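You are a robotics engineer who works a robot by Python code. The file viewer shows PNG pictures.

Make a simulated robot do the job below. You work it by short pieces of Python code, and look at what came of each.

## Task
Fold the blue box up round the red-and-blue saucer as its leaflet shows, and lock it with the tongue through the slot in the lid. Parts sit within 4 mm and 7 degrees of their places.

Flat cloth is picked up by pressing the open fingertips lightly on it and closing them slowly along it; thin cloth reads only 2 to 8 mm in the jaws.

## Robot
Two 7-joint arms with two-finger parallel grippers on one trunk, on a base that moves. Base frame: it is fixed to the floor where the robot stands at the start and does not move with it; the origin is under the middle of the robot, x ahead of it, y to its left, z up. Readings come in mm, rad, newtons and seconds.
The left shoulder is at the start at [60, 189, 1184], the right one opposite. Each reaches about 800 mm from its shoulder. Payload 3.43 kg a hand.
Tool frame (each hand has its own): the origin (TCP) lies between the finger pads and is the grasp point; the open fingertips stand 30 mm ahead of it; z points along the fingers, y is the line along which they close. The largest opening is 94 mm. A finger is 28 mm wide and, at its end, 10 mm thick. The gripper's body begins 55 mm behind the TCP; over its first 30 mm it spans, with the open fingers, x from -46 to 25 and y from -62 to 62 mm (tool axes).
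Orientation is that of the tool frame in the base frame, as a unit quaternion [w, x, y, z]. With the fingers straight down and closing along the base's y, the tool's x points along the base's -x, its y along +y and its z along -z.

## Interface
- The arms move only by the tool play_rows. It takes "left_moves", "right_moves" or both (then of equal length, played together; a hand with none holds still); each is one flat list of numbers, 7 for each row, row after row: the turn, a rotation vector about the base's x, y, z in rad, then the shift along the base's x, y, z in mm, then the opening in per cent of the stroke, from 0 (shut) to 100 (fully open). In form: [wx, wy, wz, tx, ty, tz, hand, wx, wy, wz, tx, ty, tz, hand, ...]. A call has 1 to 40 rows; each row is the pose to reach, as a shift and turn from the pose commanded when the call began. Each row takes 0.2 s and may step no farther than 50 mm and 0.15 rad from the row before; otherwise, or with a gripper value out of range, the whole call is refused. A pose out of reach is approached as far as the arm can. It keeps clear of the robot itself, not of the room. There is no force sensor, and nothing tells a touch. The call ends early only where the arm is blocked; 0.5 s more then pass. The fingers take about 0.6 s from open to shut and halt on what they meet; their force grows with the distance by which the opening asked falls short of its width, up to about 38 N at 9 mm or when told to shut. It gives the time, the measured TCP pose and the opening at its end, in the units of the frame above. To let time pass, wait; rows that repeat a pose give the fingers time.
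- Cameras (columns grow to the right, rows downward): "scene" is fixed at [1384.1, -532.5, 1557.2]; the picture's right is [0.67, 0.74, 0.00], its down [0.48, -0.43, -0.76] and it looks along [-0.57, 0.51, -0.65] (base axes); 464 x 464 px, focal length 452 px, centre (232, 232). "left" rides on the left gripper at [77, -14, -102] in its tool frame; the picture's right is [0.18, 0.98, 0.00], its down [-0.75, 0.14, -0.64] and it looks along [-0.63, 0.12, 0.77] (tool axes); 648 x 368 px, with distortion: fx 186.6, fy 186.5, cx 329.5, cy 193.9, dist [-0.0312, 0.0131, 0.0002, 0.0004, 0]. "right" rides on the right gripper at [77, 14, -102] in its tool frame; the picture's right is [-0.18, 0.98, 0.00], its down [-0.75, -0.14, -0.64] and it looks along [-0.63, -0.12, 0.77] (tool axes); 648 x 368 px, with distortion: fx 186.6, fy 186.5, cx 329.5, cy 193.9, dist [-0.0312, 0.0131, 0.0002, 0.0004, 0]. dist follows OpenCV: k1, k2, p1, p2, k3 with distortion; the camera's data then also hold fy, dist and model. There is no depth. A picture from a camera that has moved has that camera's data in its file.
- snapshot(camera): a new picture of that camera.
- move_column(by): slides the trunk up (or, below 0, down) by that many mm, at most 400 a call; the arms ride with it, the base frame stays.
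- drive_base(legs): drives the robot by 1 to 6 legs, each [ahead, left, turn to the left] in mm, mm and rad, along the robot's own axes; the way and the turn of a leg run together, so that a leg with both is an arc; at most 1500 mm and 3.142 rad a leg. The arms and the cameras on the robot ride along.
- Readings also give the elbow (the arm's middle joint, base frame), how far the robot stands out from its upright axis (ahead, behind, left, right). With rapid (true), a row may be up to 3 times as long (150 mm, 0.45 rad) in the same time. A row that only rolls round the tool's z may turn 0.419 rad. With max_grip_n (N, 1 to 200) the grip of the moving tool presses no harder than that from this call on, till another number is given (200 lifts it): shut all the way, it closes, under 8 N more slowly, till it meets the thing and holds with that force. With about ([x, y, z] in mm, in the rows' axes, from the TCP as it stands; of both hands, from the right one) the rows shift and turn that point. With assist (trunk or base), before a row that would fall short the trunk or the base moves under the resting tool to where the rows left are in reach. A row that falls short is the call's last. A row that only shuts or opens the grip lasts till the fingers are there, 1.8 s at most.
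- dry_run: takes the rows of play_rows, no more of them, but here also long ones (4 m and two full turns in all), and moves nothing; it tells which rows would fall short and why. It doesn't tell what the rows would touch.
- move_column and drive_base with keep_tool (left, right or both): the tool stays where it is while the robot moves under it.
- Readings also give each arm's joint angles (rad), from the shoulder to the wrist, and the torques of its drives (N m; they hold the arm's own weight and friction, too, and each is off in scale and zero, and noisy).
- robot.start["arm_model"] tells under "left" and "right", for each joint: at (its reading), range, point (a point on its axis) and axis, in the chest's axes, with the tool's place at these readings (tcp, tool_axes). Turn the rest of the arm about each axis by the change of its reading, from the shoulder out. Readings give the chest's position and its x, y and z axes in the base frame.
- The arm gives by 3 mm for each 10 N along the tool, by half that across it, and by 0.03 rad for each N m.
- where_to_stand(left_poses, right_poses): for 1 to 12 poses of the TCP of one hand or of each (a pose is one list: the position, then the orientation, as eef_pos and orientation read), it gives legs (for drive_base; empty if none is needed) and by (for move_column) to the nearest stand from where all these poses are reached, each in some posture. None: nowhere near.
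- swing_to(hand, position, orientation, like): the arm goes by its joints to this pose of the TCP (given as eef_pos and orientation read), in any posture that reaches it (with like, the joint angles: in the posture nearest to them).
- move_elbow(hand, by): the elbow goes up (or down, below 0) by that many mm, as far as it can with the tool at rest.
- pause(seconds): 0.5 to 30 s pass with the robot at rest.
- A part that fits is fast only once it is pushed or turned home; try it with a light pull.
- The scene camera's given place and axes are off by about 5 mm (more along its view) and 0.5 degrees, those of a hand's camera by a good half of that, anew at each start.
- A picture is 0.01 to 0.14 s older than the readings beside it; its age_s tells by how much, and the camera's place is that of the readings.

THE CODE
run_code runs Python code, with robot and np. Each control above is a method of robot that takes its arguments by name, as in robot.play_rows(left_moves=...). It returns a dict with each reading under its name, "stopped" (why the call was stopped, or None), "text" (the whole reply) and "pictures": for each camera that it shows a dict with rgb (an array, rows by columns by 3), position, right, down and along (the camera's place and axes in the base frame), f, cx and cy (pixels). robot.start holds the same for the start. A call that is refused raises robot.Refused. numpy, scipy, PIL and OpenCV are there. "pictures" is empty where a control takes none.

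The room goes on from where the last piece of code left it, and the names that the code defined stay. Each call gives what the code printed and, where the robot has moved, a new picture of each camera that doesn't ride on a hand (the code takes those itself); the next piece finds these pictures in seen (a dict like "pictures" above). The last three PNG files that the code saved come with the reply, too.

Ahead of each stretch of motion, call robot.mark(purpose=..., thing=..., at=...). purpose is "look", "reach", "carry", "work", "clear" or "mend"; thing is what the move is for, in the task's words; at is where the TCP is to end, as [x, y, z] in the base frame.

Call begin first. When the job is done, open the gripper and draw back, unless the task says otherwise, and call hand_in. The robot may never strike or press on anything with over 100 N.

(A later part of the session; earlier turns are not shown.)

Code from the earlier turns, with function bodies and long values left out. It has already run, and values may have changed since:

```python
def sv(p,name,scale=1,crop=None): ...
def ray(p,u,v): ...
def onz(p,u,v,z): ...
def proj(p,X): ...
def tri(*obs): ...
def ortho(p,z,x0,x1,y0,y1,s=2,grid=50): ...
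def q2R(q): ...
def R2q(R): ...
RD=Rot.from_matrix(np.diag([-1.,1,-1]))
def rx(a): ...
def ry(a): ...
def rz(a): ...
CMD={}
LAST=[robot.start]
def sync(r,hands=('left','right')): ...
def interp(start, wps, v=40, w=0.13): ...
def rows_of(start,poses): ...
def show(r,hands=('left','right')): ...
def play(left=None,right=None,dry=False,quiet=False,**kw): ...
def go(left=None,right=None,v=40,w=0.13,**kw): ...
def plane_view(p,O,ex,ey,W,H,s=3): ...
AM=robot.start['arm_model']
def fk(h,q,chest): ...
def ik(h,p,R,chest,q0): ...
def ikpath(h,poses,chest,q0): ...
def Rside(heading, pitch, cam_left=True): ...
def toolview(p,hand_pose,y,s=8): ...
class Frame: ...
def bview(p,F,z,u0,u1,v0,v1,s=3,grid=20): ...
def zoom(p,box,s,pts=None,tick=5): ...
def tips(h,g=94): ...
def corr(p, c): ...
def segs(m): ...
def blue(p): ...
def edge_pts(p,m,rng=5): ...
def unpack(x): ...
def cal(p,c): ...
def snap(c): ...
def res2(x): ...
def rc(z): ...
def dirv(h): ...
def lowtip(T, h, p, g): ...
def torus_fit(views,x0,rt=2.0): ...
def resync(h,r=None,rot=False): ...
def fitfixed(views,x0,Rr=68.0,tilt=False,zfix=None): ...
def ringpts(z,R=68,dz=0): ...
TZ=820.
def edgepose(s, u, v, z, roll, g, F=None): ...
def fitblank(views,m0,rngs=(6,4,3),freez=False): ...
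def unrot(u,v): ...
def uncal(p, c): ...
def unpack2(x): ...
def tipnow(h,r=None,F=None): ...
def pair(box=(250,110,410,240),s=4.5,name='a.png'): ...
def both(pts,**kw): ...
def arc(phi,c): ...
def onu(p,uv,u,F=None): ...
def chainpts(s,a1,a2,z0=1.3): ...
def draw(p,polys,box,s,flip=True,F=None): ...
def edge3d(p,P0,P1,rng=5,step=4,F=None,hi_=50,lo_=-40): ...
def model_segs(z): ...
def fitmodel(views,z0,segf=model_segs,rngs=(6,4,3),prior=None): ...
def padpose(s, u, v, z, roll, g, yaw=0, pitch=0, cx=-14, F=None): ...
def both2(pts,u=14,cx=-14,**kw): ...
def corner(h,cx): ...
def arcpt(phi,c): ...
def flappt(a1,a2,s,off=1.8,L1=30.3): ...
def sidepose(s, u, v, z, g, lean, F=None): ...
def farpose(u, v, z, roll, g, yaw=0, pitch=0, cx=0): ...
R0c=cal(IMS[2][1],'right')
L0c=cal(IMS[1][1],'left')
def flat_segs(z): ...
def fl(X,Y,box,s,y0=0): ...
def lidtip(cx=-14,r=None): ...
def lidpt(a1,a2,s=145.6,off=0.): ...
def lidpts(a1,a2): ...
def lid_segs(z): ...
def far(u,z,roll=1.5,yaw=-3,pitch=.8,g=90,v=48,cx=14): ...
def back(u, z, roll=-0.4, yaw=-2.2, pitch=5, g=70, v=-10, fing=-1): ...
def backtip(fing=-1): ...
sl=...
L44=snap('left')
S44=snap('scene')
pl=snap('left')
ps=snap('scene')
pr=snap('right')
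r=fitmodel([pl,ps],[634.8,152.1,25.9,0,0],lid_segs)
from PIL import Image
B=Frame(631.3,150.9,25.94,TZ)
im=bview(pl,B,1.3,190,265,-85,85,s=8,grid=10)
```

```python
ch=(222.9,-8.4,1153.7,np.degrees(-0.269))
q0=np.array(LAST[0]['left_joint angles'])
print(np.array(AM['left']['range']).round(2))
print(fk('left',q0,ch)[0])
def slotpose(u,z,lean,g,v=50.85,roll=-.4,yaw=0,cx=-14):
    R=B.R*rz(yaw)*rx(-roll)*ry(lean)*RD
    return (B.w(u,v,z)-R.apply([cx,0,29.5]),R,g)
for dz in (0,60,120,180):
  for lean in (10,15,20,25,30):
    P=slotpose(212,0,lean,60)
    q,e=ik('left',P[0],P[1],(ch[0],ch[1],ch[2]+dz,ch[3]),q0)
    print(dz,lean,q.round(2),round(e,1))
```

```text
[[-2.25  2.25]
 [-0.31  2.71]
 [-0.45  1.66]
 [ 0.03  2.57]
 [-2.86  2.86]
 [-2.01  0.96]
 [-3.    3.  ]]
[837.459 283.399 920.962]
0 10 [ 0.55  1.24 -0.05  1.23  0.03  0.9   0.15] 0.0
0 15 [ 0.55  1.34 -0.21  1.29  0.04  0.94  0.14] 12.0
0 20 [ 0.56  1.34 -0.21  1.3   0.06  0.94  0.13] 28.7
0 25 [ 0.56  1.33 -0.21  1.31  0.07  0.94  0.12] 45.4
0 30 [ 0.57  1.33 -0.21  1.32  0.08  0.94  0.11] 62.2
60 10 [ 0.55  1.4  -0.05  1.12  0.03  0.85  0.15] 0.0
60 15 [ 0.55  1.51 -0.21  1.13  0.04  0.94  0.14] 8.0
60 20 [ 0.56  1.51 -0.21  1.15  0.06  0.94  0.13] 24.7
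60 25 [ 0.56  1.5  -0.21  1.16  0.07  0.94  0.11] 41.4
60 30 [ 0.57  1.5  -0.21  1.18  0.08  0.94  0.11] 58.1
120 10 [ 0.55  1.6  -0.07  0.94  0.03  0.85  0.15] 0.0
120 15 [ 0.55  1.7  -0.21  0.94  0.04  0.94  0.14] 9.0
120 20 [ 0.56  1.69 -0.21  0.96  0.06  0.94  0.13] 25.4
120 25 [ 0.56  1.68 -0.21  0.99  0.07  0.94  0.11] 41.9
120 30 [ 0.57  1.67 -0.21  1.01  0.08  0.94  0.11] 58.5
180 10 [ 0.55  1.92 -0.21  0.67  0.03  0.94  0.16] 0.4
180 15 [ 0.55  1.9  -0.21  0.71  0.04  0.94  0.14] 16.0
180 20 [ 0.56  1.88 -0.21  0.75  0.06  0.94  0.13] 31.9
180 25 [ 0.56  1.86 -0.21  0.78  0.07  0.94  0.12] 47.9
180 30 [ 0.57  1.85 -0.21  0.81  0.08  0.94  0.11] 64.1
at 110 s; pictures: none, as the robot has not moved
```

```python
S=robot.start['pictures']
print(S.keys())
for c in ('left','right'):
    p=S[c];print(c,p['position'],p['along'],p['down'])
    Image.fromarray(p['rgb']).resize((1296,736),Image.LANCZOS).save(f'start_{c}.png')
print(robot.start['text'][:2500])
names=[k for k,v in globals().items() if isinstance(v,dict) and 'rgb' in v]
for k in names: print(k,np.round(globals()[k]['position']),np.round(globals()[k]['along'],2),globals()[k]['rgb'].shape)
```

```text
dict_keys(['scene', 'right', 'left'])
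left [ 385.3  249.6 1214.3] [ 0.63   0.118 -0.768] [0.754 0.141 0.641]
right [ 244.3 -123.8 1213.3] [ 0.629 -0.118 -0.768] [ 0.755 -0.139  0.64 ]
time: 0.0
left_eef_pos: [461.8, 263.8, 1111.7]
left_orientation: [-0.001, 0.0, 1.0, 0.0]
left_gripper_width: 94.0
left_joint angles: [0.185, 0.339, 0.236, 1.621, 0.0, 0.946, -0.185]
left_joint torques: [0.59, -15.03, -6.48, -4.38, 0.01, 0.25, -0.01]
left_elbow: [223.9, 219.1, 1447.2]
right_eef_pos: [321.3, -137.8, 1110.1]
right_orientation: [-0.001, 0.0, 1.0, 0.0]
right_gripper_width: 94.0
right_joint angles: [-0.188, -0.017, 0.185, 2.239, 0.0, 0.733, 0.188]
right_joint torques: [0.49, -5.5, -6.34, -3.73, 0.11, 0.1, 0.09]
right_elbow: [116.7, -177.7, 1494.1]
trunk travel left (down, up): [-756.0, 234.0]
robot x, y, heading: [-1.4, -1.7, 0.0]
stands out: [509.0, 230.0, 326.0, 265.0]
chest position: [1.4, 0.6, 1184.0]
chest axes: [[1.0, 0.0, -0.0012], [0.0, 1.0, -0.0003], [0.0012, 0.0003, 1.0]]
L [ 385.  250. 1214.] [ 0.63  0.12 -0.77] (368, 648, 3)
R_ [ 244. -124. 1213.] [ 0.63 -0.12 -0.77] (368, 648, 3)
pl [ 760.  241. 1013.] [ 0.61  0.33 -0.71] (368, 648, 3)
LF [ 443. -380. 1131.] [ 0.99  0.09 -0.12] (368, 648, 3)
ps [1385. -533. 1557.] [-0.57  0.51 -0.65] (464, 464, 3)
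L1 [ 606.  240. 1114.] [ 0.63  0.12 -0.77] (368, 648, 3)
R1 [ 474. -163. 1114.] [ 0.62  0.17 -0.77] (368, 648, 3)
Sc [1387. -533. 1557.] [-0.57  0.51 -0.65] (464, 464, 3)
L1c [ 604.  240. 1113.] [ 0.63  0.12 -0.76] (368, 648, 3)
L2 [889.  51. 914.] [ 0.2  -0.92 -0.35] (368, 648, 3)
L3 [912.  30. 901.] [ 0.2  -0.91 -0.35] (368, 648, 3)
S3 [1387. -533. 1557.] [-0.57  0.51 -0.65] (464, 464, 3)
p [ 244. -124. 1213.] [ 0.63 -0.12 -0.77] (368, 648, 3)
L4 [907.  34. 938.] [ 0.2  -0.91 -0.35] (368, 648, 3)
S4 [1387. -533. 1557.] [-0.57  0.51 -0.65] (464, 464, 3)
L5 [660. 301. 930.] [-0.26 -0.9  -0.35] (368, 648, 3)
R5 [ 474. -161. 1113.] [ 0.62  0.17 -0.77] (368, 648, 3)
S5 [1386. -534. 1558.] [-0.57  0.51 -0.65] (464, 464, 3)
rawL5 [658. 300. 930.] [-0.26 -0.9  -0.36] (368, 648, 3)
L6 [656. 311. 895.] [-0.26 -0.9  -0.34] (368, 648, 3)
S6 [1386. -534. 1558.] [-0.57  0.51 -0.65] (464, 464, 3)
S7 [1386. -534. 1558.] [-0.57  0.51 -0.65] (464, 464, 3)
L7 [634. 350. 970.] [-0.26 -0.9  -0.35] (368, 648, 3)
R7 [ 472. -159. 1114.] [ 0.62  0.17 -0.77] (368, 648, 3)
L8 [527. 218. 977.] [ 0.54  0.34 -0.77] (368, 648, 3)
R8 [638.   1. 978.] [ 0.6   0.21 -0.77] (368, 648, 3)
L9 [527. 217. 953.] [ 0.54  0.34 -0.77] (368, 648, 3)
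R9 [635.   4. 954.] [ 0.6   0.2  -0.77] (368, 648, 3)
L10 [529. 213. 953.] [ 0.54  0.34 -0.77] (368, 648, 3)
R10 [633.   8. 954.] [ 0.6   0.2  -0.77] (368, 648, 3)
L11 [531. 211. 965.] [ 0.54  0.35 -0.77] (368, 648, 3)
R11 [631.   9. 967.] [ 0.6   0.2  -0.77] (368, 648, 3)
L12 [538. 193. 999.] [ 0.54  0.34 -0.77] (368, 648, 3)
R12 [ 622.   26. 1000.] [ 0.6   0.21 -0.77] (368, 648, 3)
S12 [1385. -533. 1557.] [-0.57  0.51 -0.65] (464, 464, 3)
L13 [531. 211. 953.] [ 0.53  0.33 -0.78] (368, 648, 3)
R13 [632.   7. 955.] [ 0.59  0.2  -0.78] (368, 648, 3)
L14 [532. 210. 953.] [ 0.53  0.33 -0.78] (368, 648, 3)
R14 [631.   7. 954.] [ 0.59  0.2  -0.78] (368, 648, 3)
L15 [503. 196. 935.] [ 0.69  0.41 -0.59] (368, 648, 3)
R15 [603.  -3. 939.] [ 0.76  0.27 -0.6 ] (368, 648, 3)
L16 [565. 217. 977.] [ 0.37  0.29 -0.88] (368, 648, 3)
R16 [601.   1. 939.] [ 0.76  0.25 -0.6 ] (368, 648, 3)
S16 [1385. -533. 1557.] [-0.57  0.51 -0.65] (464, 464, 3)
L17 [529. 214. 952.] [ 0.53  0.36 -0.77] (368, 648, 3)
R17 [631.  10. 955.] [ 0.59  0.22 -0.78] (368, 648, 3)
S17 [1385. -533. 1557.] [-0.57  0.51 -0.65] (464, 464, 3)
L18 [530. 211. 953.] [ 0.53  0.36 -0.77] (368, 648, 3)
R18 [599.   2. 938.] [ 0.77  0.27 -0.59] (368, 648, 3)
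S18 [1385. -533. 1557.] [-0.57  0.51 -0.65] (464, 464, 3)
L19 [530. 212. 953.] [ 0.53  0.36 -0.77] (368, 648, 3)
R19 [591.  25. 966.] [ 0.78  0.23 -0.58] (368, 648, 3)
S19 [1385. -533. 1557.] [-0.57  0.51 -0.65] (464, 464, 3)
L20 [530. 212. 953.] [ 0.53  0.36 -0.77] (368, 648, 3)
R20 [578.  99. 992.] [ 0.66  0.2  -0.72] (368, 648, 3)
S20 [1385. -533. 1557.] [-0.57  0.51 -0.65] (464, 464, 3)
Ra [576. 103. 991.] [ 0.66  0.2  -0.72] (368, 648, 3)
L21 [529. 213. 952.] [ 0.54  0.35 -0.76] (368, 648, 3)
R21 [713. -27. 986.] [-0.19  0.67 -0.72] (368, 648, 3)
S21 [1385. -533. 1557.] [-0.57  0.51 -0.65] (464, 464, 3)
L22 [529. 212. 952.] [ 0.54  0.36 -0.77] (368, 648, 3)
R22 [ 723.  -47. 1017.] [-0.19  0.67 -0.72] (368, 648, 3)
S22 [1385. -533. 1557.] [-0.57  0.51 -0.65] (464, 464, 3)
L23 [530. 212. 952.] [ 0.54  0.36 -0.77] (368, 648, 3)
R23 [714. -24. 967.] [-0.19  0.67 -0.72] (368, 648, 3)
S23 [1385. -533. 1557.] [-0.57  0.51 -0.65] (464, 464, 3)
L24 [530. 209. 952.] [ 0.53  0.39 -0.76] (368, 648, 3)
R24 [712. -17. 950.] [-0.19  0.66 -0.72] (368, 648, 3)
S24 [1385. -533. 1557.] [-0.57  0.51 -0.65] (464, 464, 3)
L25 [561. 227. 977.] [ 0.34  0.26 -0.9 ] (368, 648, 3)
R25 [711. -15. 948.] [-0.19  0.66 -0.72] (368, 648, 3)
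S25 [1385. -533. 1557.] [-0.57  0.51 -0.65] (464, 464, 3)
L26 [ 558.  180. 1005.] [ 0.47  0.31 -0.83] (368, 648, 3)
R26 [709. -16. 947.] [-0.19  0.67 -0.72] (368, 648, 3)
S26 [1385. -533. 1557.] [-0.57  0.51 -0.65] (464, 464, 3)
L27 [ 572.  141. 1003.] [ 0.5   0.3  -0.81] (368, 648, 3)
R27 [711. -16. 947.] [-0.19  0.67 -0.72] (368, 648, 3)
S27 [1385. -533. 1557.] [-0.57  0.51 -0.65] (464, 464, 3)
R1c [ 474. -161. 1114.] [ 0.62  0.17 -0.77] (368, 648, 3)
R0c [ 246. -123. 1213.] [ 0.63 -0.12 -0.77] (368, 648, 3)
L0c [ 383.  250. 1214.] [ 0.63  0.12 -0.76] (368, 648, 3)
L28 [544. 198. 984.] [ 0.66 -0.02 -0.75] (368, 648, 3)
R28 [ 548.   41. 1001.] [ 0.73  0.22 -0.65] (368, 648, 3)
S28 [1385. -533. 1557.] [-0.57  0.51 -0.65] (464, 464, 3)
L29 [542. 203. 987.] [ 0.66 -0.02 -0.75] (368, 648, 3)
R29 [474.  92. 923.] [ 0.91  0.31 -0.26] (368, 648, 3)
S29 [1385. -533. 1557.] [-0.57  0.51 -0.65] (464, 464, 3)
R30 [474.  93. 923.] [ 0.91  0.31 -0.27] (368, 648, 3)
R31 [474.  96. 925.] [ 0.91  0.32 -0.27] (368, 648, 3)
L31 [ 720.  336. 1019.] [ 0.45 -0.48 -0.75] (368, 648, 3)
S31 [1385. -533. 1557.] [-0.57  0.51 -0.65] (464, 464, 3)
L32 [799. 360. 961.] [ 0.32 -0.54 -0.77] (368, 648, 3)
L33 [793. 359. 952.] [ 0.33 -0.54 -0.77] (368, 648, 3)
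S33 [1385. -533. 1557.] [-0.57  0.51 -0.65] (464, 464, 3)
L34 [769. 385. 948.] [ 0.46 -0.7  -0.55] (368, 648, 3)
S34 [1385. -533. 1557.] [-0.57  0.51 -0.65] (464, 464, 3)
R34 [474.  95. 925.] [ 0.91  0.32 -0.27] (368, 648, 3)
L35 [771. 350. 953.] [ 0.34 -0.53 -0.78] (368, 648, 3)
S35 [1385. -533. 1557.] [-0.57  0.51 -0.65] (464, 464, 3)
L36 [768. 348. 962.] [ 0.34 -0.53 -0.78] (368, 648, 3)
S36 [1385. -533. 1557.] [-0.57  0.51 -0.65] (464, 464, 3)
L37 [745. 371. 945.] [ 0.44 -0.69 -0.58] (368, 648, 3)
S37 [1385. -533. 1557.] [-0.57  0.51 -0.65] (464, 464, 3)
L38 [ 750.  331. 1007.] [ 0.37 -0.53 -0.77] (368, 648, 3)
S38 [1385. -533. 1557.] [-0.57  0.51 -0.65] (464, 464, 3)
L39 [777. 331. 953.] [ 0.32 -0.55 -0.77] (368, 648, 3)
S39 [1385. -533. 1557.] [-0.57  0.51 -0.65] (464, 464, 3)
R39 [474.  95. 918.] [ 0.91  0.32 -0.26] (368, 648, 3)
L40 [771. 325. 966.] [ 0.32 -0.55 -0.77] (368, 648, 3)
S40 [1385. -533. 1557.] [-0.57  0.51 -0.65] (464, 464, 3)
L41 [760. 336. 951.] [ 0.4  -0.52 -0.76] (368, 648, 3)
L42 [756. 334. 963.] [ 0.4  -0.52 -0.76] (368, 648, 3)
S42 [1385. -533. 1557.] [-0.57  0.51 -0.65] (464, 464, 3)
L43 [792. 241. 944.] [ 0.59  0.39 -0.7 ] (368, 648, 3)
S43 [1385. -533. 1557.] [-0.57  0.51 -0.65] (464, 464, 3)
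raw [793. 242. 944.] [ 0.59  0.39 -0.71] (368, 648, 3)
p1 [ 606.  240. 1114.] [ 0.63  0.12 -0.77] (368, 648, 3)
L44 [ 760.  241. 1013.] [ 0.61  0.33 -0.71] (368, 648, 3)
S44 [1385. -533. 1557.] [-0.57  0.51 -0.65] (464, 464, 3)
pr [475.  95. 924.] [ 0.91  0.32 -0.27] (368, 648, 3)
at 110 s; pictures: start_left.png, start_right.png
```

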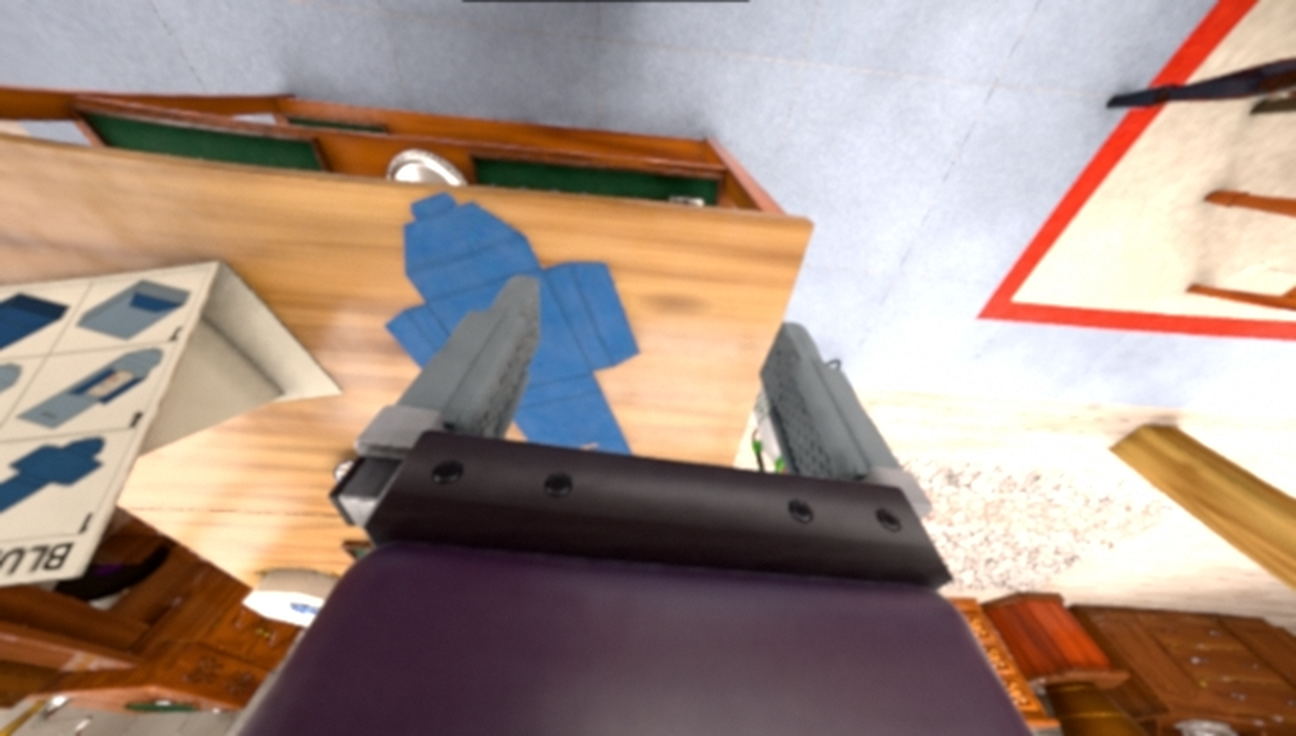

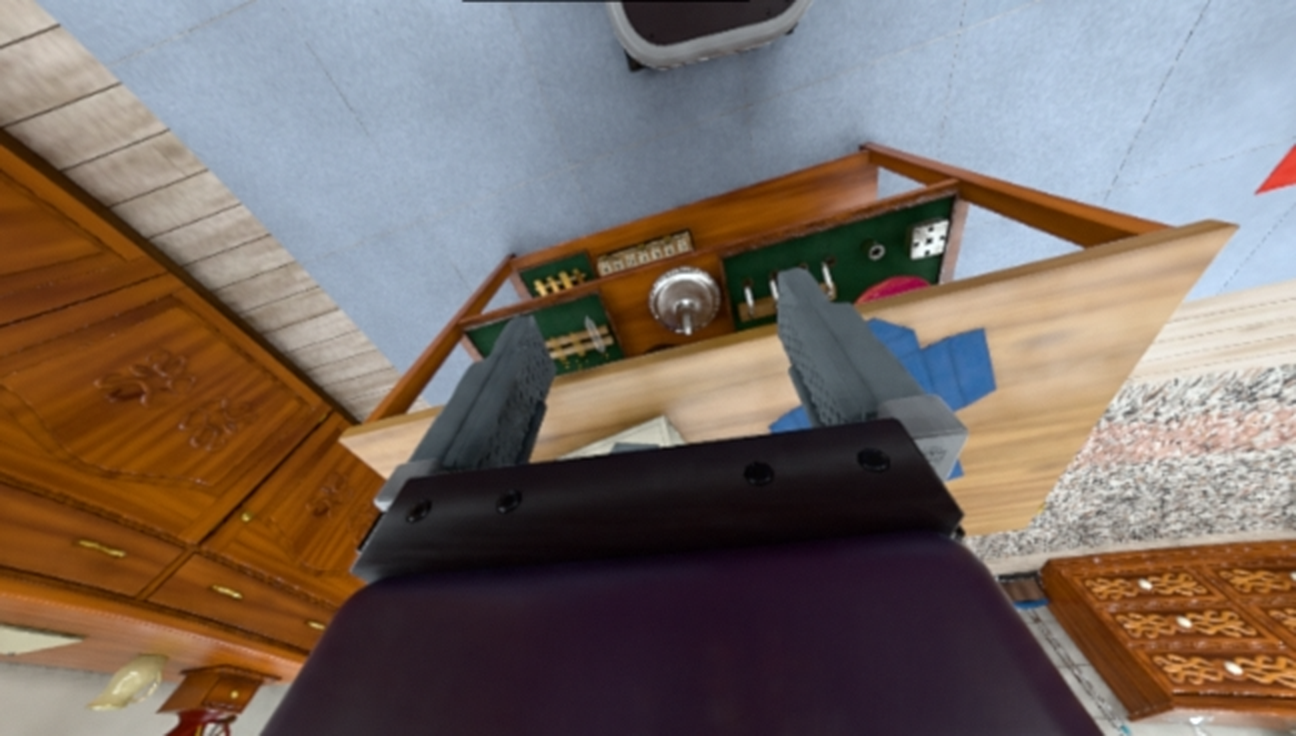

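```python
a=zoom(L0c,(320,50,420,130),8,None,5); b=zoom(R0c,(400,55,500,135),8,None,5)
Image.fromarray(np.hstack([a,b])).save('leg.png')
c=zoom(R0c,(290,0,420,50),10,None,5);Image.fromarray(c).save('basefront.png')
for nm in ('L8','L28','L1c','R0c','R8','R28'):
    p=globals()[nm]; print(nm,proj(p,np.array([[490,380,0],[490,120,100],[450,120,200]])).round())
```

```text
L8 [[378.  61.]
 [327.   8.]
 [333. -13.]]
L28 [[495. 102.]
 [446.  52.]
 [458.  33.]]
L1c [[366.  12.]
 [303.  -9.]
 [301. -33.]]
R0c [[426.  75.]
 [383.  87.]
 [387.  82.]]
R8 [[414.  30.]
 [359.   1.]
 [371. -25.]]
R28 [[413.  -8.]
 [350. -40.]
 [359. -69.]]
at 110 s; pictures: leg.png, basefront.png
```

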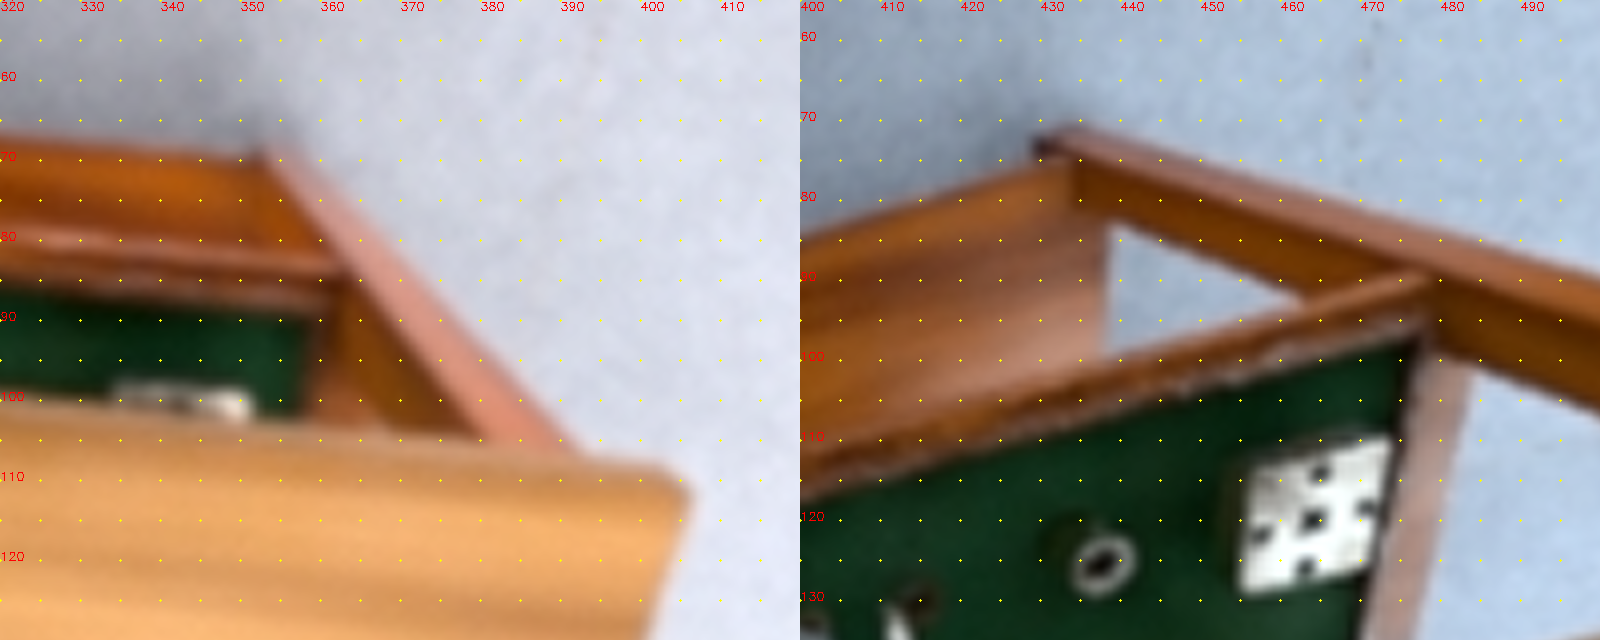

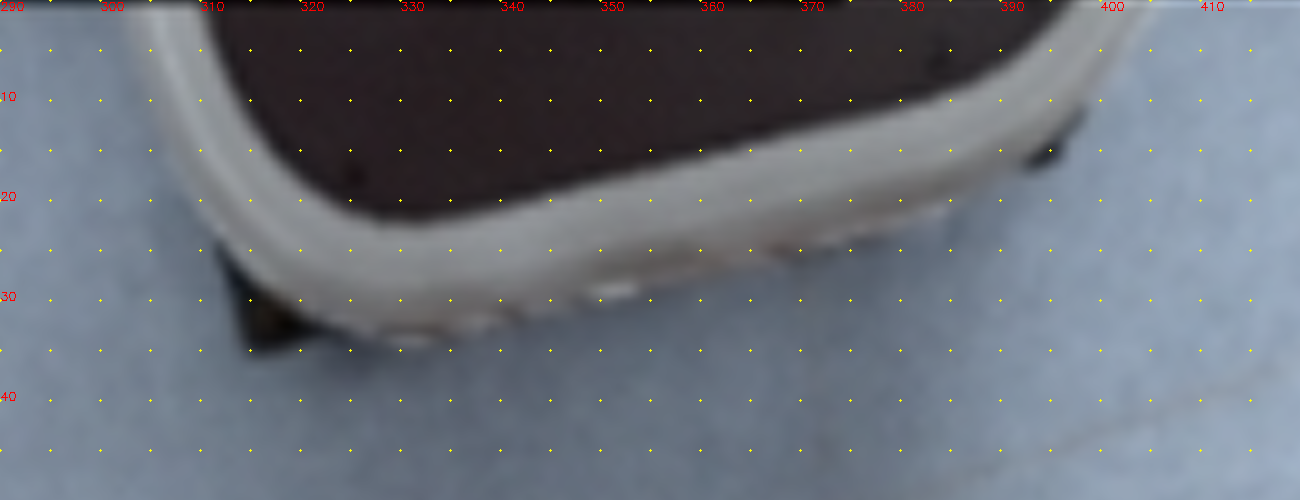

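```python
print('leg foot',onz(L0c,352.5,68,0),onz(R0c,429,73,0),onz(R0c,433,71,0))
for z in (0,50,100,150):
    print(z,[onz(R0c,u,v,z).round() for u,v in ((314,35),(395,16),(330,34),(385,21),(303,5))])
for z in (60,100,150,200):
    print('shelf',z,onz(L0c,340,69,z).round(),onz(R0c,420,78,z).round(),onz(R0c,405,82.5,z).round())
print('corner',onz(L0c,405.5,111.5,TZ))
# table edges from scene
im=zoom(ps,(230,120,464,260),6,None,10);Image.fromarray(im).save('edge.png')
```

```text
leg foot [482.746 398.794   0.   ] [485.104 395.106   0.   ] [479.21  415.524   0.   ]
0 [array([ 211., -195.,    0.]), array([214., 201.,   0.]), array([ 222., -115.,    0.]), array([223., 154.,   0.]), array([  97., -220.,    0.])]
50 [array([ 212., -192.,   50.]), array([216., 188.,  50.]), array([ 223., -116.,   50.]), array([224., 143.,  50.]), array([ 104., -216.,   50.])]
100 [array([ 214., -189.,  100.]), array([217., 174., 100.]), array([ 224., -116.,  100.]), array([225., 131., 100.]), array([ 110., -212.,  100.])]
150 [array([ 215., -186.,  150.]), array([218., 161., 150.]), array([ 225., -116.,  150.]), array([226., 120., 150.]), array([ 116., -208.,  150.])]
shelf 60 [494. 329.  60.] [489. 325.  60.] [496. 247.  60.]
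shelf 100 [490. 326. 100.] [480. 310. 100.] [487. 235. 100.]
shelf 150 [486. 322. 150.] [470. 290. 150.] [477. 218. 150.]
shelf 200 [481. 319. 200.] [459. 271. 200.] [466. 202. 200.]
corner [467.407 423.213 820.   ]
at 110 s; pictures: edge.png
```

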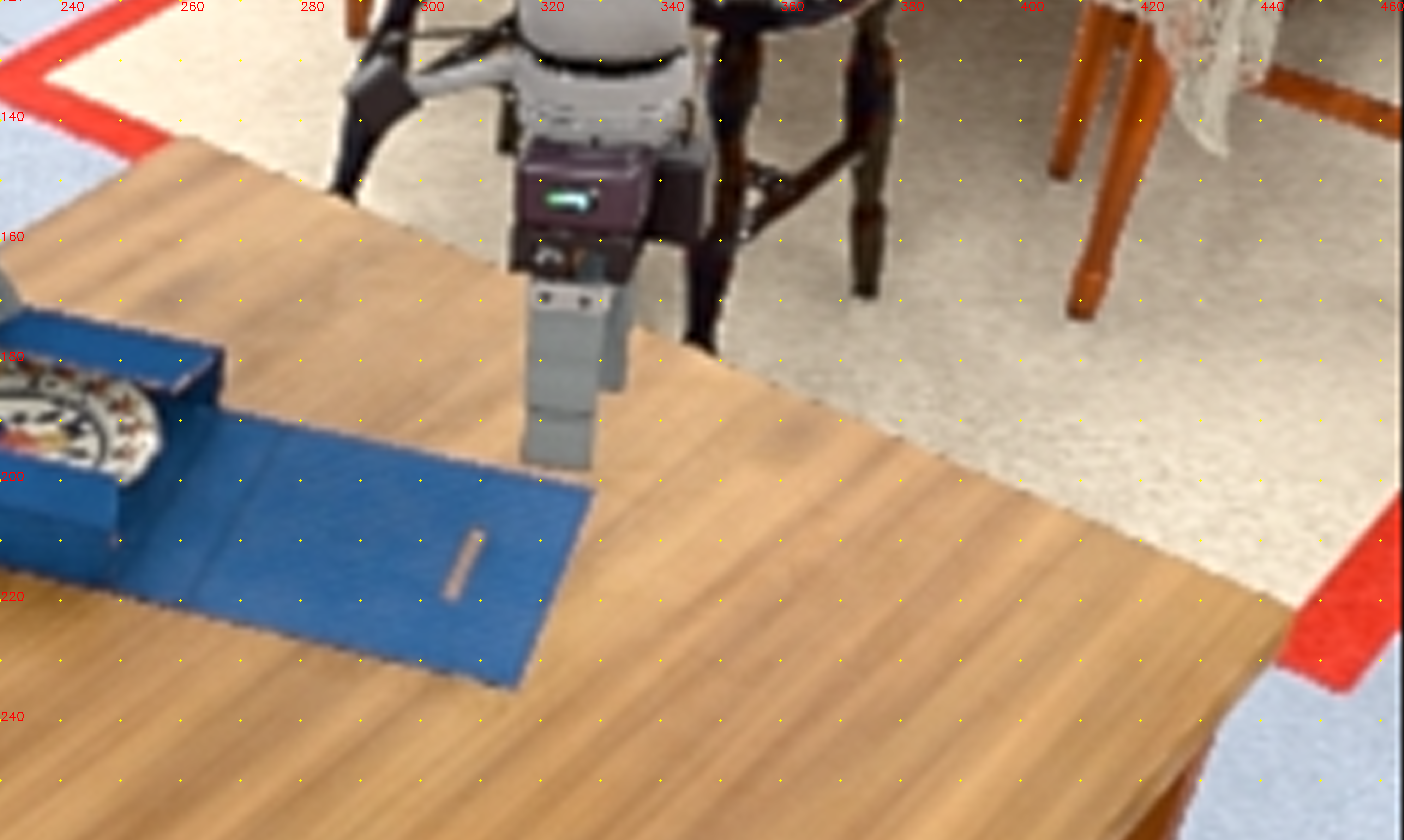

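```python
E=[onz(ps,u,v,TZ) for u,v in ((260,143.3),(290,155.5),(360,186),(400,202.5),(444,221.8))]
print(np.round(E,1))
E=np.array(E);cf=np.polyfit(E[:,0],E[:,1],1);print(cf,np.degrees(np.arctan(cf[0])))
cn=B.w(253.1,74.7,0);print('corner',cn,'to edge',(np.polyval(cf,cn[0])-cn[1])*np.cos(np.arctan(cf[0])))
def boxpts(x0,x1,y0,y1,z0,z1,st=3):
    xs,ys,zs=[np.linspace(a,b,max(2,int(np.ceil((b-a)/st))+1)) for a,b in ((x0,x1),(y0,y1),(z0,z1))]
    G=np.stack(np.meshgrid(xs,ys,zs,indexing='ij'),-1);m=np.zeros(G.shape[:3],bool)
    m[[0,-1]]=True;m[:,[0,-1]]=True;m[:,:,[0,-1]]=True
    return G[m]
def fingerpts(g,st=1.):
    out=[]
    for s in (1,-1):
        for (z0,z1,t) in ((5,29.5,10),(-25,5,14),(-55,-25,18)):
            P=boxpts(-14,14,g/2,g/2+t,z0,z1,st);P[:,1]*=s;out.append(P)
    return np.vstack(out)
def bodypts(h,st=6):
    s=-1 if h=='left' else 1
    W=[(42*np.cos(a),42*np.sin(a),z) for a in np.linspace(0,6.28,30) for z in range(-280,-139,8)]
    return np.vstack([boxpts(-46,25,-62,62,-85,-55,st),boxpts(-50,35,-62,62,-140,-85,st),boxpts(57,100,s*14-22,s*14+22,-130,-95,st),np.array(W)])
FP0=fingerpts(0)
def lidpush(a1,a2,s0,vt,roll,pitch,yaw=0,gap=0,F=None):
    F=F or B;Rl=rz(yaw)*rx(-roll)*ry(-pitch)*RD
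    X=Rl.apply(FP0-[0,0,29.5]);X=X[X[:,1]+vt<=74.7]
    ph=np.radians(a1+a2);n=np.array([np.sin(ph),0,-np.cos(ph)])
    d=X@n;k=d<d.min()+.3;c=X[k].mean(0);c=c+n*(d.min()-c@n)
    u,z=lidpt(a1,a2,s0,1.3+gap)
    T=np.array([u-c[0],vt,z-c[2]])
    return (F.w(T-Rl.apply([0,0,29.5])),F.R*Rl,0),T,c
from scipy.spatial import cKDTree
def handw(h,P): return P[0]+P[1].apply(np.vstack([fingerpts(P[2],4),bodypts(h)]))
RT=cKDTree(handw('right',CMD['right']))
def lidcloud(a1,a2): return np.array([B.w(lidpt(a1,a2,s)[0],v,lidpt(a1,a2,s)[1]) for s in np.linspace(0,145.6,38) for v in np.linspace(-74.7,74.7,38)])
q=q0
for (a1,a2,s0,vt,roll,pitch) in ((0,0,100,62,38,25),(8,5,100,62,38,25),(18,12,95,58,38,22),(30,20,85,55,38,18),(45,30,75,52,38,14),(60,40,75,50,38,10),(75,50,75,48,38,8),(85,55,75,48,38,5),(90,60,75,48,38,5),(90,90,70,48,38,5)):
    P,T,c=lidpush(a1,a2,s0,vt,roll,pitch)
    q,e=ik('left',P[0],P[1],ch,q)
    print(a1,a2,'tip',T.round(0),'c',c.round(0),q.round(2),round(e,1),'hand-hand',RT.query(handw('left',P))[0].min().round(),'lid-right',RT.query(lidcloud(a1,a2))[0].min().round())
```

```text
[[ 471.8  417.8  820. ]
 [ 589.9  432.9  820. ]
 [ 838.   455.2  820. ]
 [ 958.2  470.   820. ]
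 [1080.3  480.2  820. ]]
[  0.102 371.067] 5.811057749236033
corner [826.225 328.788 820.   ] to edge 125.71580224122319
0 0 tip [243.  62. -45.] c [-36.  13.  45.] [ 0.85  0.94  0.89  0.88  1.6   0.65 -1.43] 0.0 hand-hand 111.0 lid-right 133.0
8 5 tip [241.  62. -18.] c [-36.  13.  45.] [ 0.85  0.83  0.91  0.96  1.59  0.65 -1.42] 0.0 hand-hand 115.0 lid-right 132.0
18 12 tip [224.  58.   7.] c [-35.  17.  50.] [ 0.85  0.73  0.9   1.07  1.5   0.66 -1.35] 0.0 hand-hand 113.0 lid-right 129.0
30 20 tip [191.  55.  28.] c [-32.  19.  54.] [ 0.86  0.61  0.91  1.21  1.42  0.68 -1.31] 0.0 hand-hand 95.0 lid-right 125.0
45 30 tip [148.  52.  39.] c [-29.  22.  58.] [ 0.87  0.5   0.95  1.34  1.38  0.69 -1.32] 0.0 hand-hand 64.0 lid-right 118.0
60 40 tip [98. 50. 92.] c [-19.  24.  12.] [ 0.89  0.27  0.92  1.6   1.25  0.72 -1.23] 0.0 hand-hand 51.0 lid-right 104.0
75 50 tip [ 55.  48. 103.] c [-14.   7.  -8.] [ 0.9   0.15  0.95  1.73  1.24  0.72 -1.27] 0.0 hand-hand 31.0 lid-right 43.0
85 55 tip [35. 48. 90.] c [-14.   7.  -7.] [ 0.91  0.17  0.97  1.75  1.21  0.72 -1.28] 0.0 hand-hand 26.0 lid-right 10.0
90 60 tip [25. 48. 80.] c [-14.   7.  -7.] [ 0.92  0.16  1.01  1.75  1.25  0.71 -1.34] 0.0 hand-hand 25.0 lid-right 7.0
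90 90 tip [17. 48. 42.] c [-12.   7.  -7.] [ 0.92  0.23  1.12  1.65  1.34  0.69 -1.47] 0.0 hand-hand 20.0 lid-right 0.0
at 110 s; pictures: none, as the robot has not moved
```

```python
TD=np.array([-0.111,0.994,0])
robot.mark(purpose='reach',thing='lid of the blue box',at=list(back(150,1,pitch=12,g=88,v=-34)[0].round()))
P1=back(152,14,pitch=12,g=88,v=-34,yaw=0);P2=back(150,-2.0,pitch=12,g=88,v=-34,yaw=0)
go(left=[P1+(35,),P2+(8,)])
print(backtip(-1),backtip(1),LAST[0]['left_joint torques'])
robot.mark(purpose='carry',thing='blue box, slid till its lid overhangs the table edge',at=list((P2[0]+TD*158).round()))
Pr=CMD['right']
go(left=[(P2[0]+TD*15,None,None,6)],right=[(Pr[0]+TD*15,None,None,6)])
pl=snap('left');ps=snap('scene');pr2=snap('right')
z=fitmodel([pl,ps],[631.3-1.7,150.9+14.9,25.9,0,0],lid_segs)
Image.fromarray(np.vstack([pr['rgb'][::-1,::-1],pr2['rgb'][::-1,::-1]])).resize((1296,1472),Image.LANCZOS).save('cmp.png')
```

```text
left pos [770.6 227.6 854. ] err [ 1.9 -1.   3.9] rot err [-0.3 -0.3 -0.1] w 87.5 q [ 0.4   0.88  0.2   1.71 -0.46  0.16  0.77]
t 111.5 stopped None
[151.239 -35.67    2.181] [151.434  51.83    2.249] [-0.54, -11.99, -2.57, 0.0, 0.14, 0.6, 0.03]
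left pos [767.4 240.8 853.2] err [ 0.4 -2.7  3.1] rot err [-0.4 -0.1 -0. ] w 87.9 q [ 0.44  0.9   0.18  1.73 -0.4   0.15  0.68]
right pos [585.8 147.2 881.9] err [-0.5 -1.5 -1.4] rot err [-0.1  0.2  0.2] w 85.6 q [-1.15  0.35  1.34  0.84 -1.35  0.24  1.7 ]
t 112.6 stopped None
fit [630.9 161.2  26.2  -0.3   0.1] [85, 119] 0.13 [ 0.5  0.3  1.2 -0.5 -0.3  0.1]
at 113 s; pictures: scene, cmp.png
```

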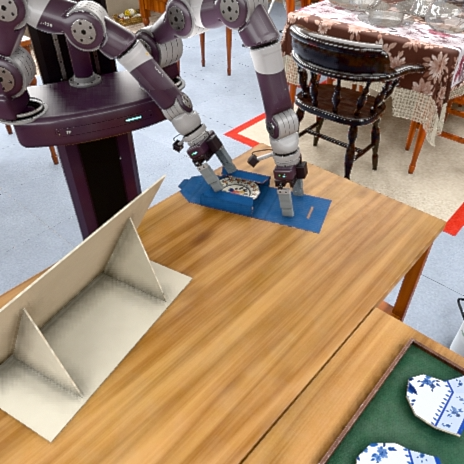

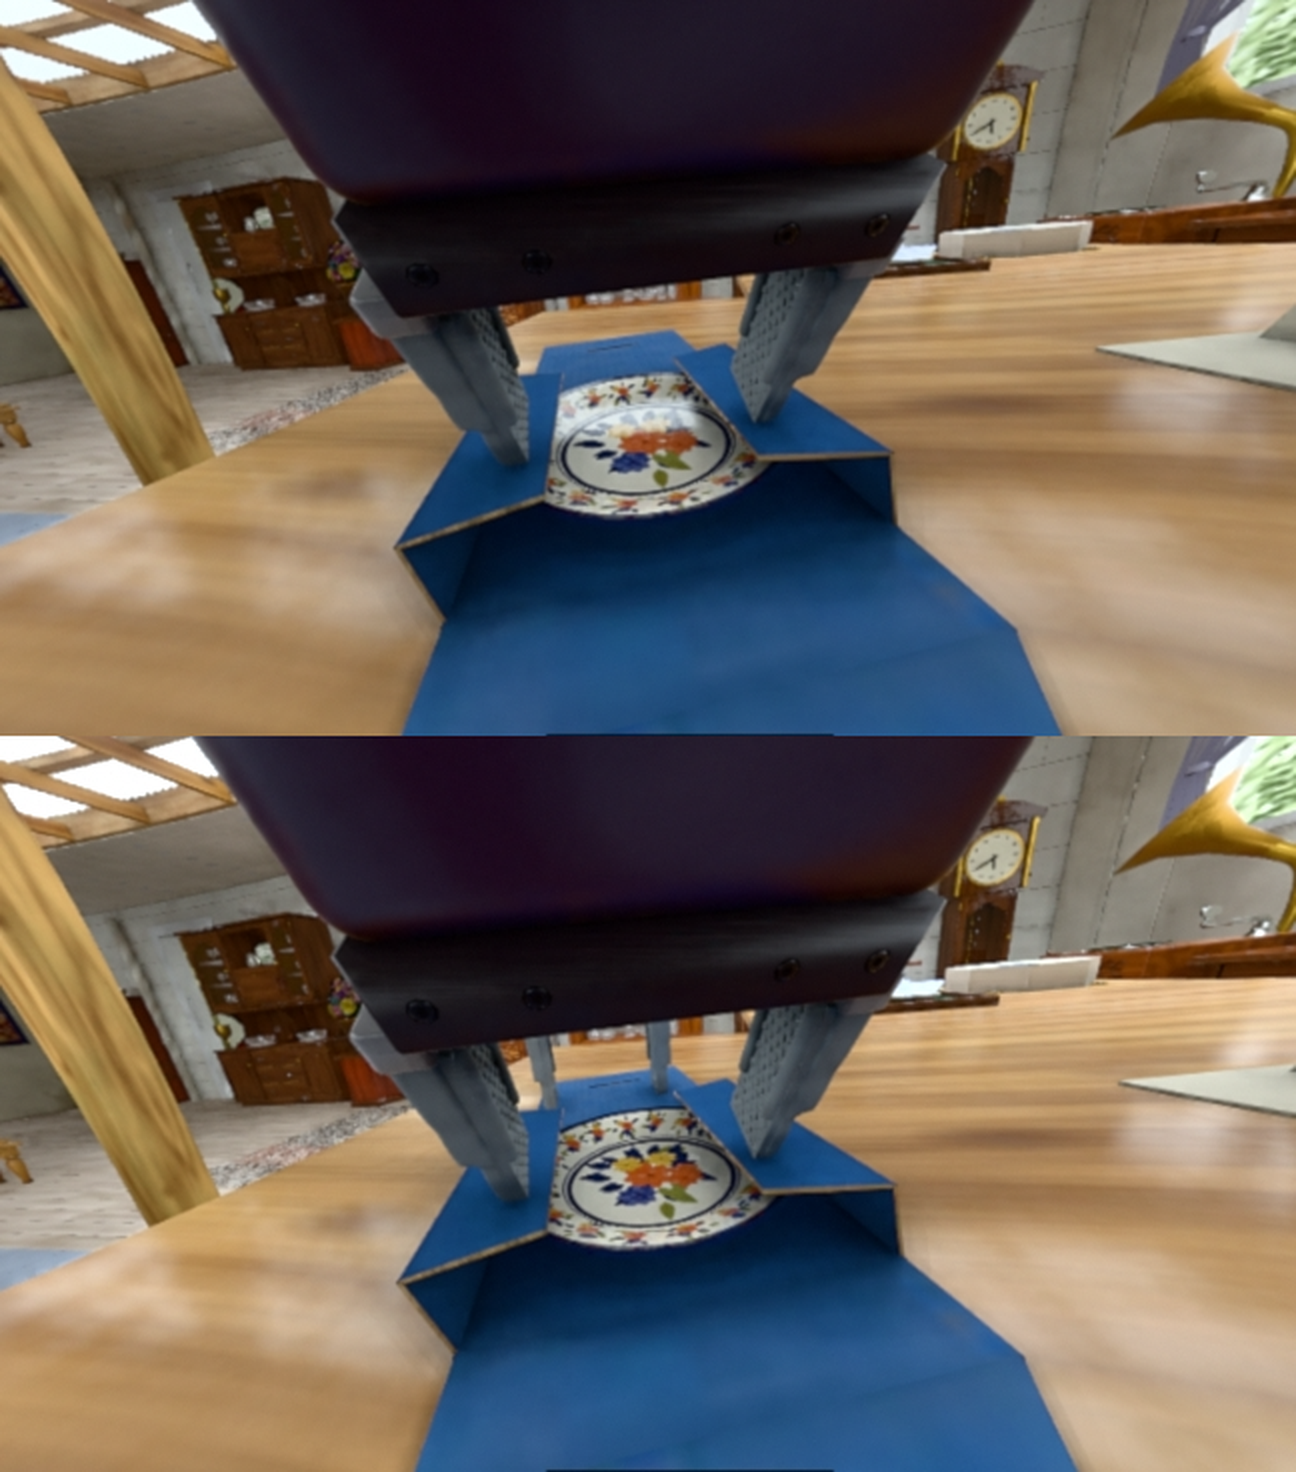

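```python
def ride(dist):
    r0=LAST[0];x0,y0,h0=r0['robot x, y, heading']
    d=rz(-np.degrees(h0)).apply(TD*dist)
    r=robot.drive_base(legs=[[float(d[0]),float(d[1]),0.]])
    x1,y1,h1=r['robot x, y, heading'];dR=rz(np.degrees(h1-h0))
    for h in CMD:
        p,R,g=CMD[h];CMD[h]=(dR.apply(p-[x0,y0,0])+[x1,y1,0],dR*R,g)
    LAST[0]=r;print(r['robot x, y, heading'],r['chest position']);show(r);return r
print(LAST[0]['robot x, y, heading'],LAST[0]['chest position'])
r=ride(45)
pl=snap('left');ps=snap('scene');pr3=snap('right')
z=fitmodel([pl,ps],[630.9-5,161.2+44.7,26.2,0,0],lid_segs)
Image.fromarray(np.vstack([pr2['rgb'][::-1,::-1],pr3['rgb'][::-1,::-1]])).resize((1296,1472),Image.LANCZOS).save('cmp.png')
print(r['text'][:300])
```

```text
[221.8, -12.7, -0.269] [222.0, -9.4, 1153.9]
[216.9, 34.4, -0.273] [218.4, 33.2, 1154.5]
left pos [761.5 285.5 854.5] err [-1.7 -2.9  4.4] rot err [-0.4 -0.1  0.2] w 87.9 q [ 0.44  0.89  0.18  1.73 -0.4   0.15  0.68]
right pos [581.6 190.2 884. ] err [-0.5 -4.2  0.7] rot err [-0.1  0.2  0.4] w 85.6 q [-1.15  0.34  1.33  0.84 -1.35  0.24  1.7 ]
t 114.7 stopped stopped in leg 1: the robot was blocked; the commanded pose is now the measured one
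fit [628.4 202.8  25.3  -0.1   0. ] [87, 122] 0.11 [ 0.7  0.4 -0.1 -0.7 -0.4  0.1]
time: 114.7
left_eef_pos: [761.5, 285.5, 854.5]
left_orientation: [0.101, -0.223, 0.969, 0.023]
left_gripper_width: 87.9
left_joint angles: [0.436, 0.892, 0.178, 1.73, -0.405, 0.152, 0.681]
left_joint torques: [0.39, -19.53, -5.75, -2.87, -0.05, 0.03, 0.07]
left_elbow: [598.3, 246.6, 1299.6]
right_e
at 115 s; pictures: scene, cmp.png
```

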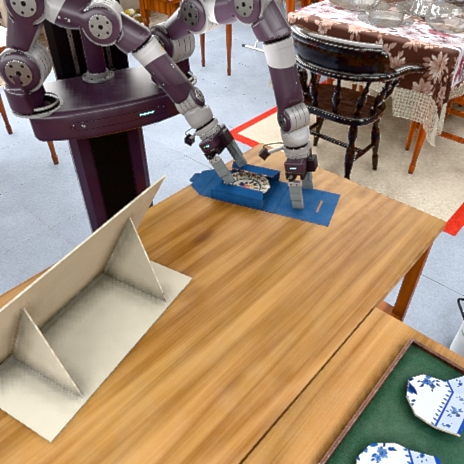

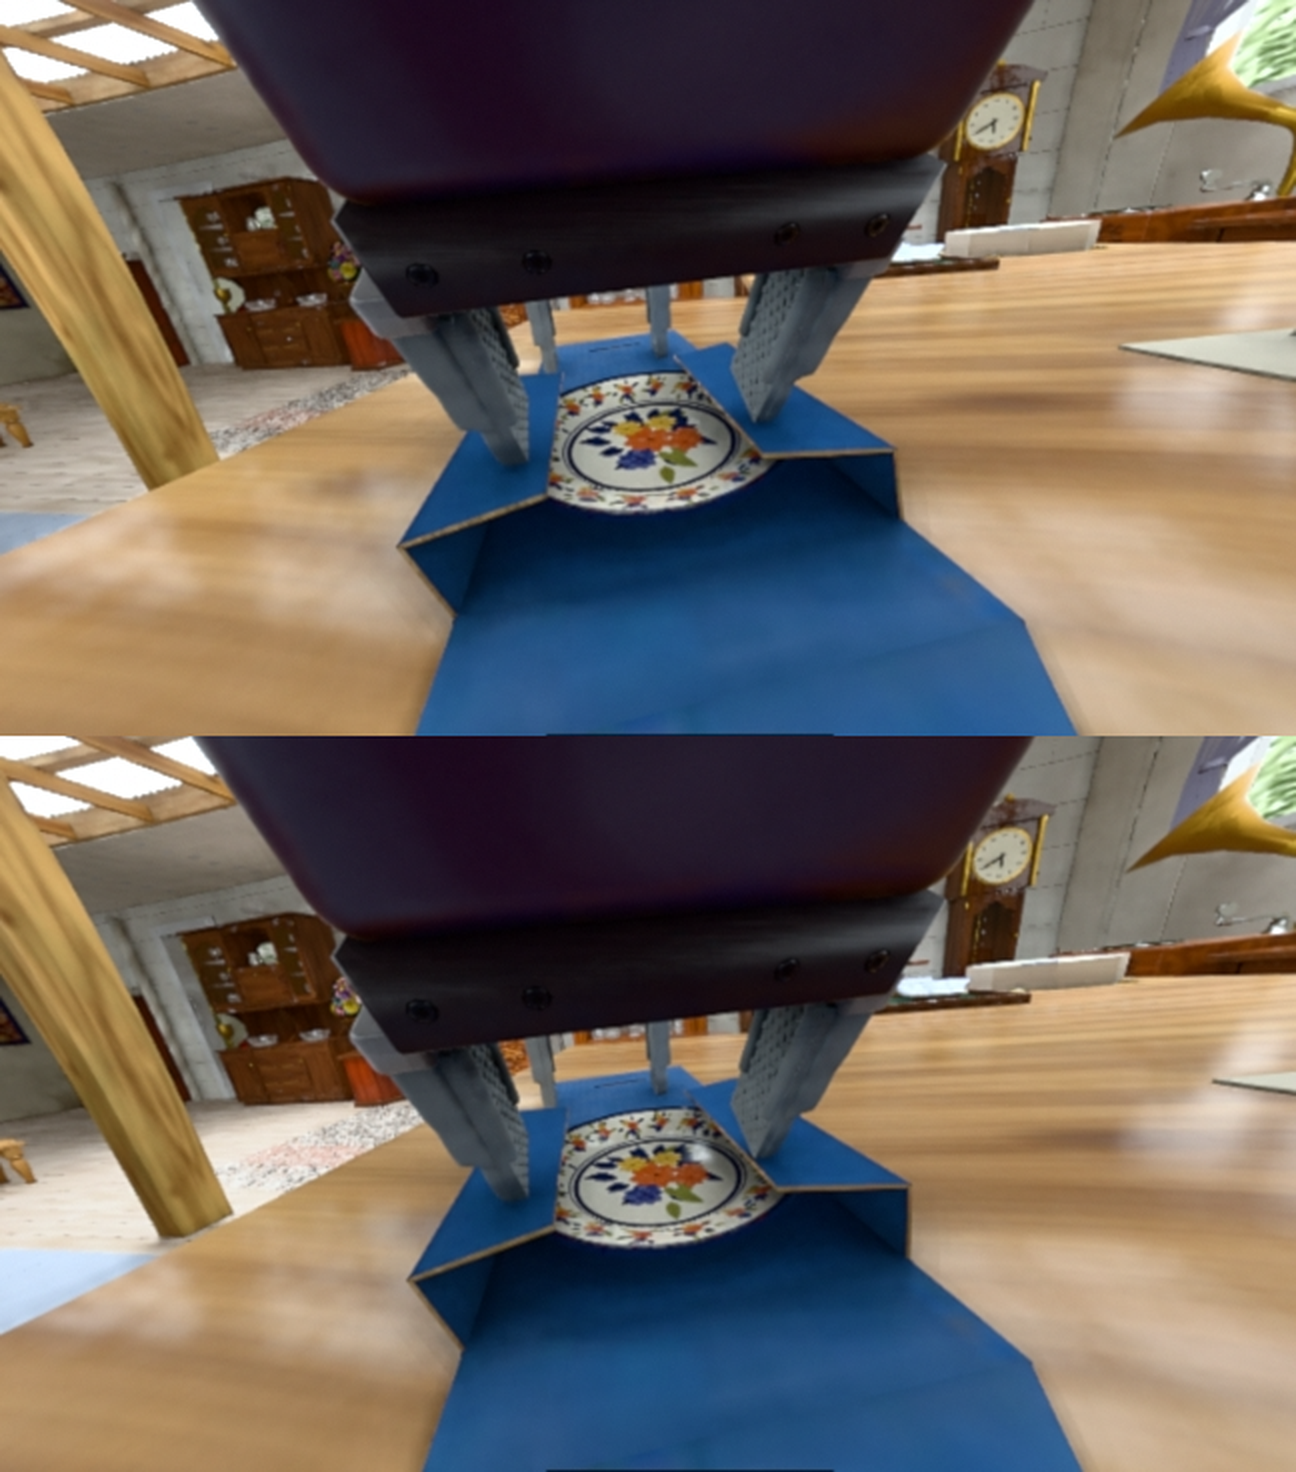

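```python
print(r['text'])
resync('left',rot=True);resync('right',rot=True)
B=Frame(628.4,202.8,25.3,TZ)
for s in (1,-1):
    P,R,g=CMD['right'];print('right tip',B.l(P+R.apply([14,s*g/2,29.5])).round(1))
print('left tips',backtip(1),backtip(-1))
Image.fromarray(bview(pr3,B,32,-80,30,-90,90,s=6,grid=10)).save('flaps.png')
ch=tuple(r['chest position'])+(np.degrees(-0.273),)
cn=B.w(253.1,74.7,0);dist=(np.polyval(cf,cn[0])-cn[1])*np.cos(np.arctan(cf[0]));print('to edge',dist)
p_=B.w(0,0,0)+TD*(dist+28);F2=Frame(p_[0],p_[1],25.3,TZ)
q=np.array(r['left_joint angles'])
for (a1,a2,s0,vt,roll,pitch) in ((0,0,110,68,45,25),(8,5,110,66,45,25),(18,12,100,62,45,22),(30,20,88,60,45,18),(45,30,75,58,42,14),(60,40,75,55,40,10),(75,50,75,52,40,8),(85,55,75,52,40,5),(90,90,70,52,40,5)):
    P,T,c=lidpush(a1,a2,s0,vt,roll,pitch,F=F2)
    q,e=ik('left',P[0],P[1],ch,q)
    print(a1,a2,'tip',T.round(0),'c',c.round(0),q.round(2),round(e,1))
P=CMD['right'];print(ik('right',P[0]+TD*(dist+28),P[1],ch,np.array(r['right_joint angles'])))
```

```text
time: 114.7
left_eef_pos: [761.5, 285.5, 854.5]
left_orientation: [0.101, -0.223, 0.969, 0.023]
left_gripper_width: 87.9
left_joint angles: [0.436, 0.892, 0.178, 1.73, -0.405, 0.152, 0.681]
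left_joint torques: [0.39, -19.53, -5.75, -2.87, -0.05, 0.03, 0.07]
left_elbow: [598.3, 246.6, 1299.6]
right_eef_pos: [581.6, 190.2, 884.0]
right_orientation: [0.291, -0.217, 0.929, 0.068]
right_gripper_width: 85.6
right_joint angles: [-1.15, 0.344, 1.333, 0.841, -1.351, 0.241, 1.695]
right_joint torques: [0.7, -11.36, -9.27, -3.26, 0.04, 0.08, 0.04]
right_elbow: [358.6, -4.2, 1255.4]
trunk travel left (down, up): [-726.0, 264.0]
robot x, y, heading: [216.9, 34.4, -0.273]
stands out: [508.0, 256.0, 443.0, 274.0]
chest position: [218.4, 33.2, 1154.5]
chest axes: [[0.9635, -0.2676, -0.0012], [0.2675, 0.9635, -0.0016], [0.0015, 0.0012, 1.0]]
stopped in leg 1: the robot was blocked; the commanded pose is now the measured one
right tip [-43.1  51.7  31.8]
right tip [-41.6 -34.3  31.8]
left tips [147.584  61.737   2.727] [148.531 -26.158   2.769]
to edge 76.16597184277381
0 0 tip [233.  68. -26.] c [-15.   7.  26.] [ 1.12  1.46 -0.04  1.21 -1.83 -0.9   1.84] 0.0
8 5 tip [242.  66.   1.] c [-28.   9.  28.] [ 1.11  1.4  -0.05  1.24 -1.85 -0.9   1.89] 0.0
18 12 tip [221.  62.  28.] c [-27.  12.  32.] [ 1.12  1.29 -0.04  1.37 -1.9  -0.91  1.9 ] 0.0
30 20 tip [187.  60.  50.] c [-26.  14.  34.] [ 1.14  1.17 -0.02  1.5  -1.97 -0.93  1.9 ] 0.0
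45 30 tip [143.  58.  57.] c [-24.  16.  39.] [ 1.15  1.06  0.01  1.66 -2.03 -0.88  1.86] 0.0
60 40 tip [97. 55. 95.] c [-18.  18.   8.] [ 1.16  0.88  0.02  1.84 -2.13 -0.86  1.9 ] 0.0
75 50 tip [ 55.  52. 103.] c [-14.   6.  -8.] [ 1.2   0.79  0.05  1.97 -2.15 -0.85  1.83] 0.0
85 55 tip [35. 52. 90.] c [-14.   7.  -7.] [ 1.21  0.81  0.07  1.98 -2.19 -0.84  1.83] 0.0
90 90 tip [17. 52. 42.] c [-12.   7.  -7.] [ 1.23  0.9   0.13  1.96 -2.1  -0.77  1.66] 0.0
(array([-1.308,  0.749,  0.875,  0.777, -0.993,  0.379,  1.449]), np.float64(0.00407961293405664))
at 115 s; pictures: flaps.png
```

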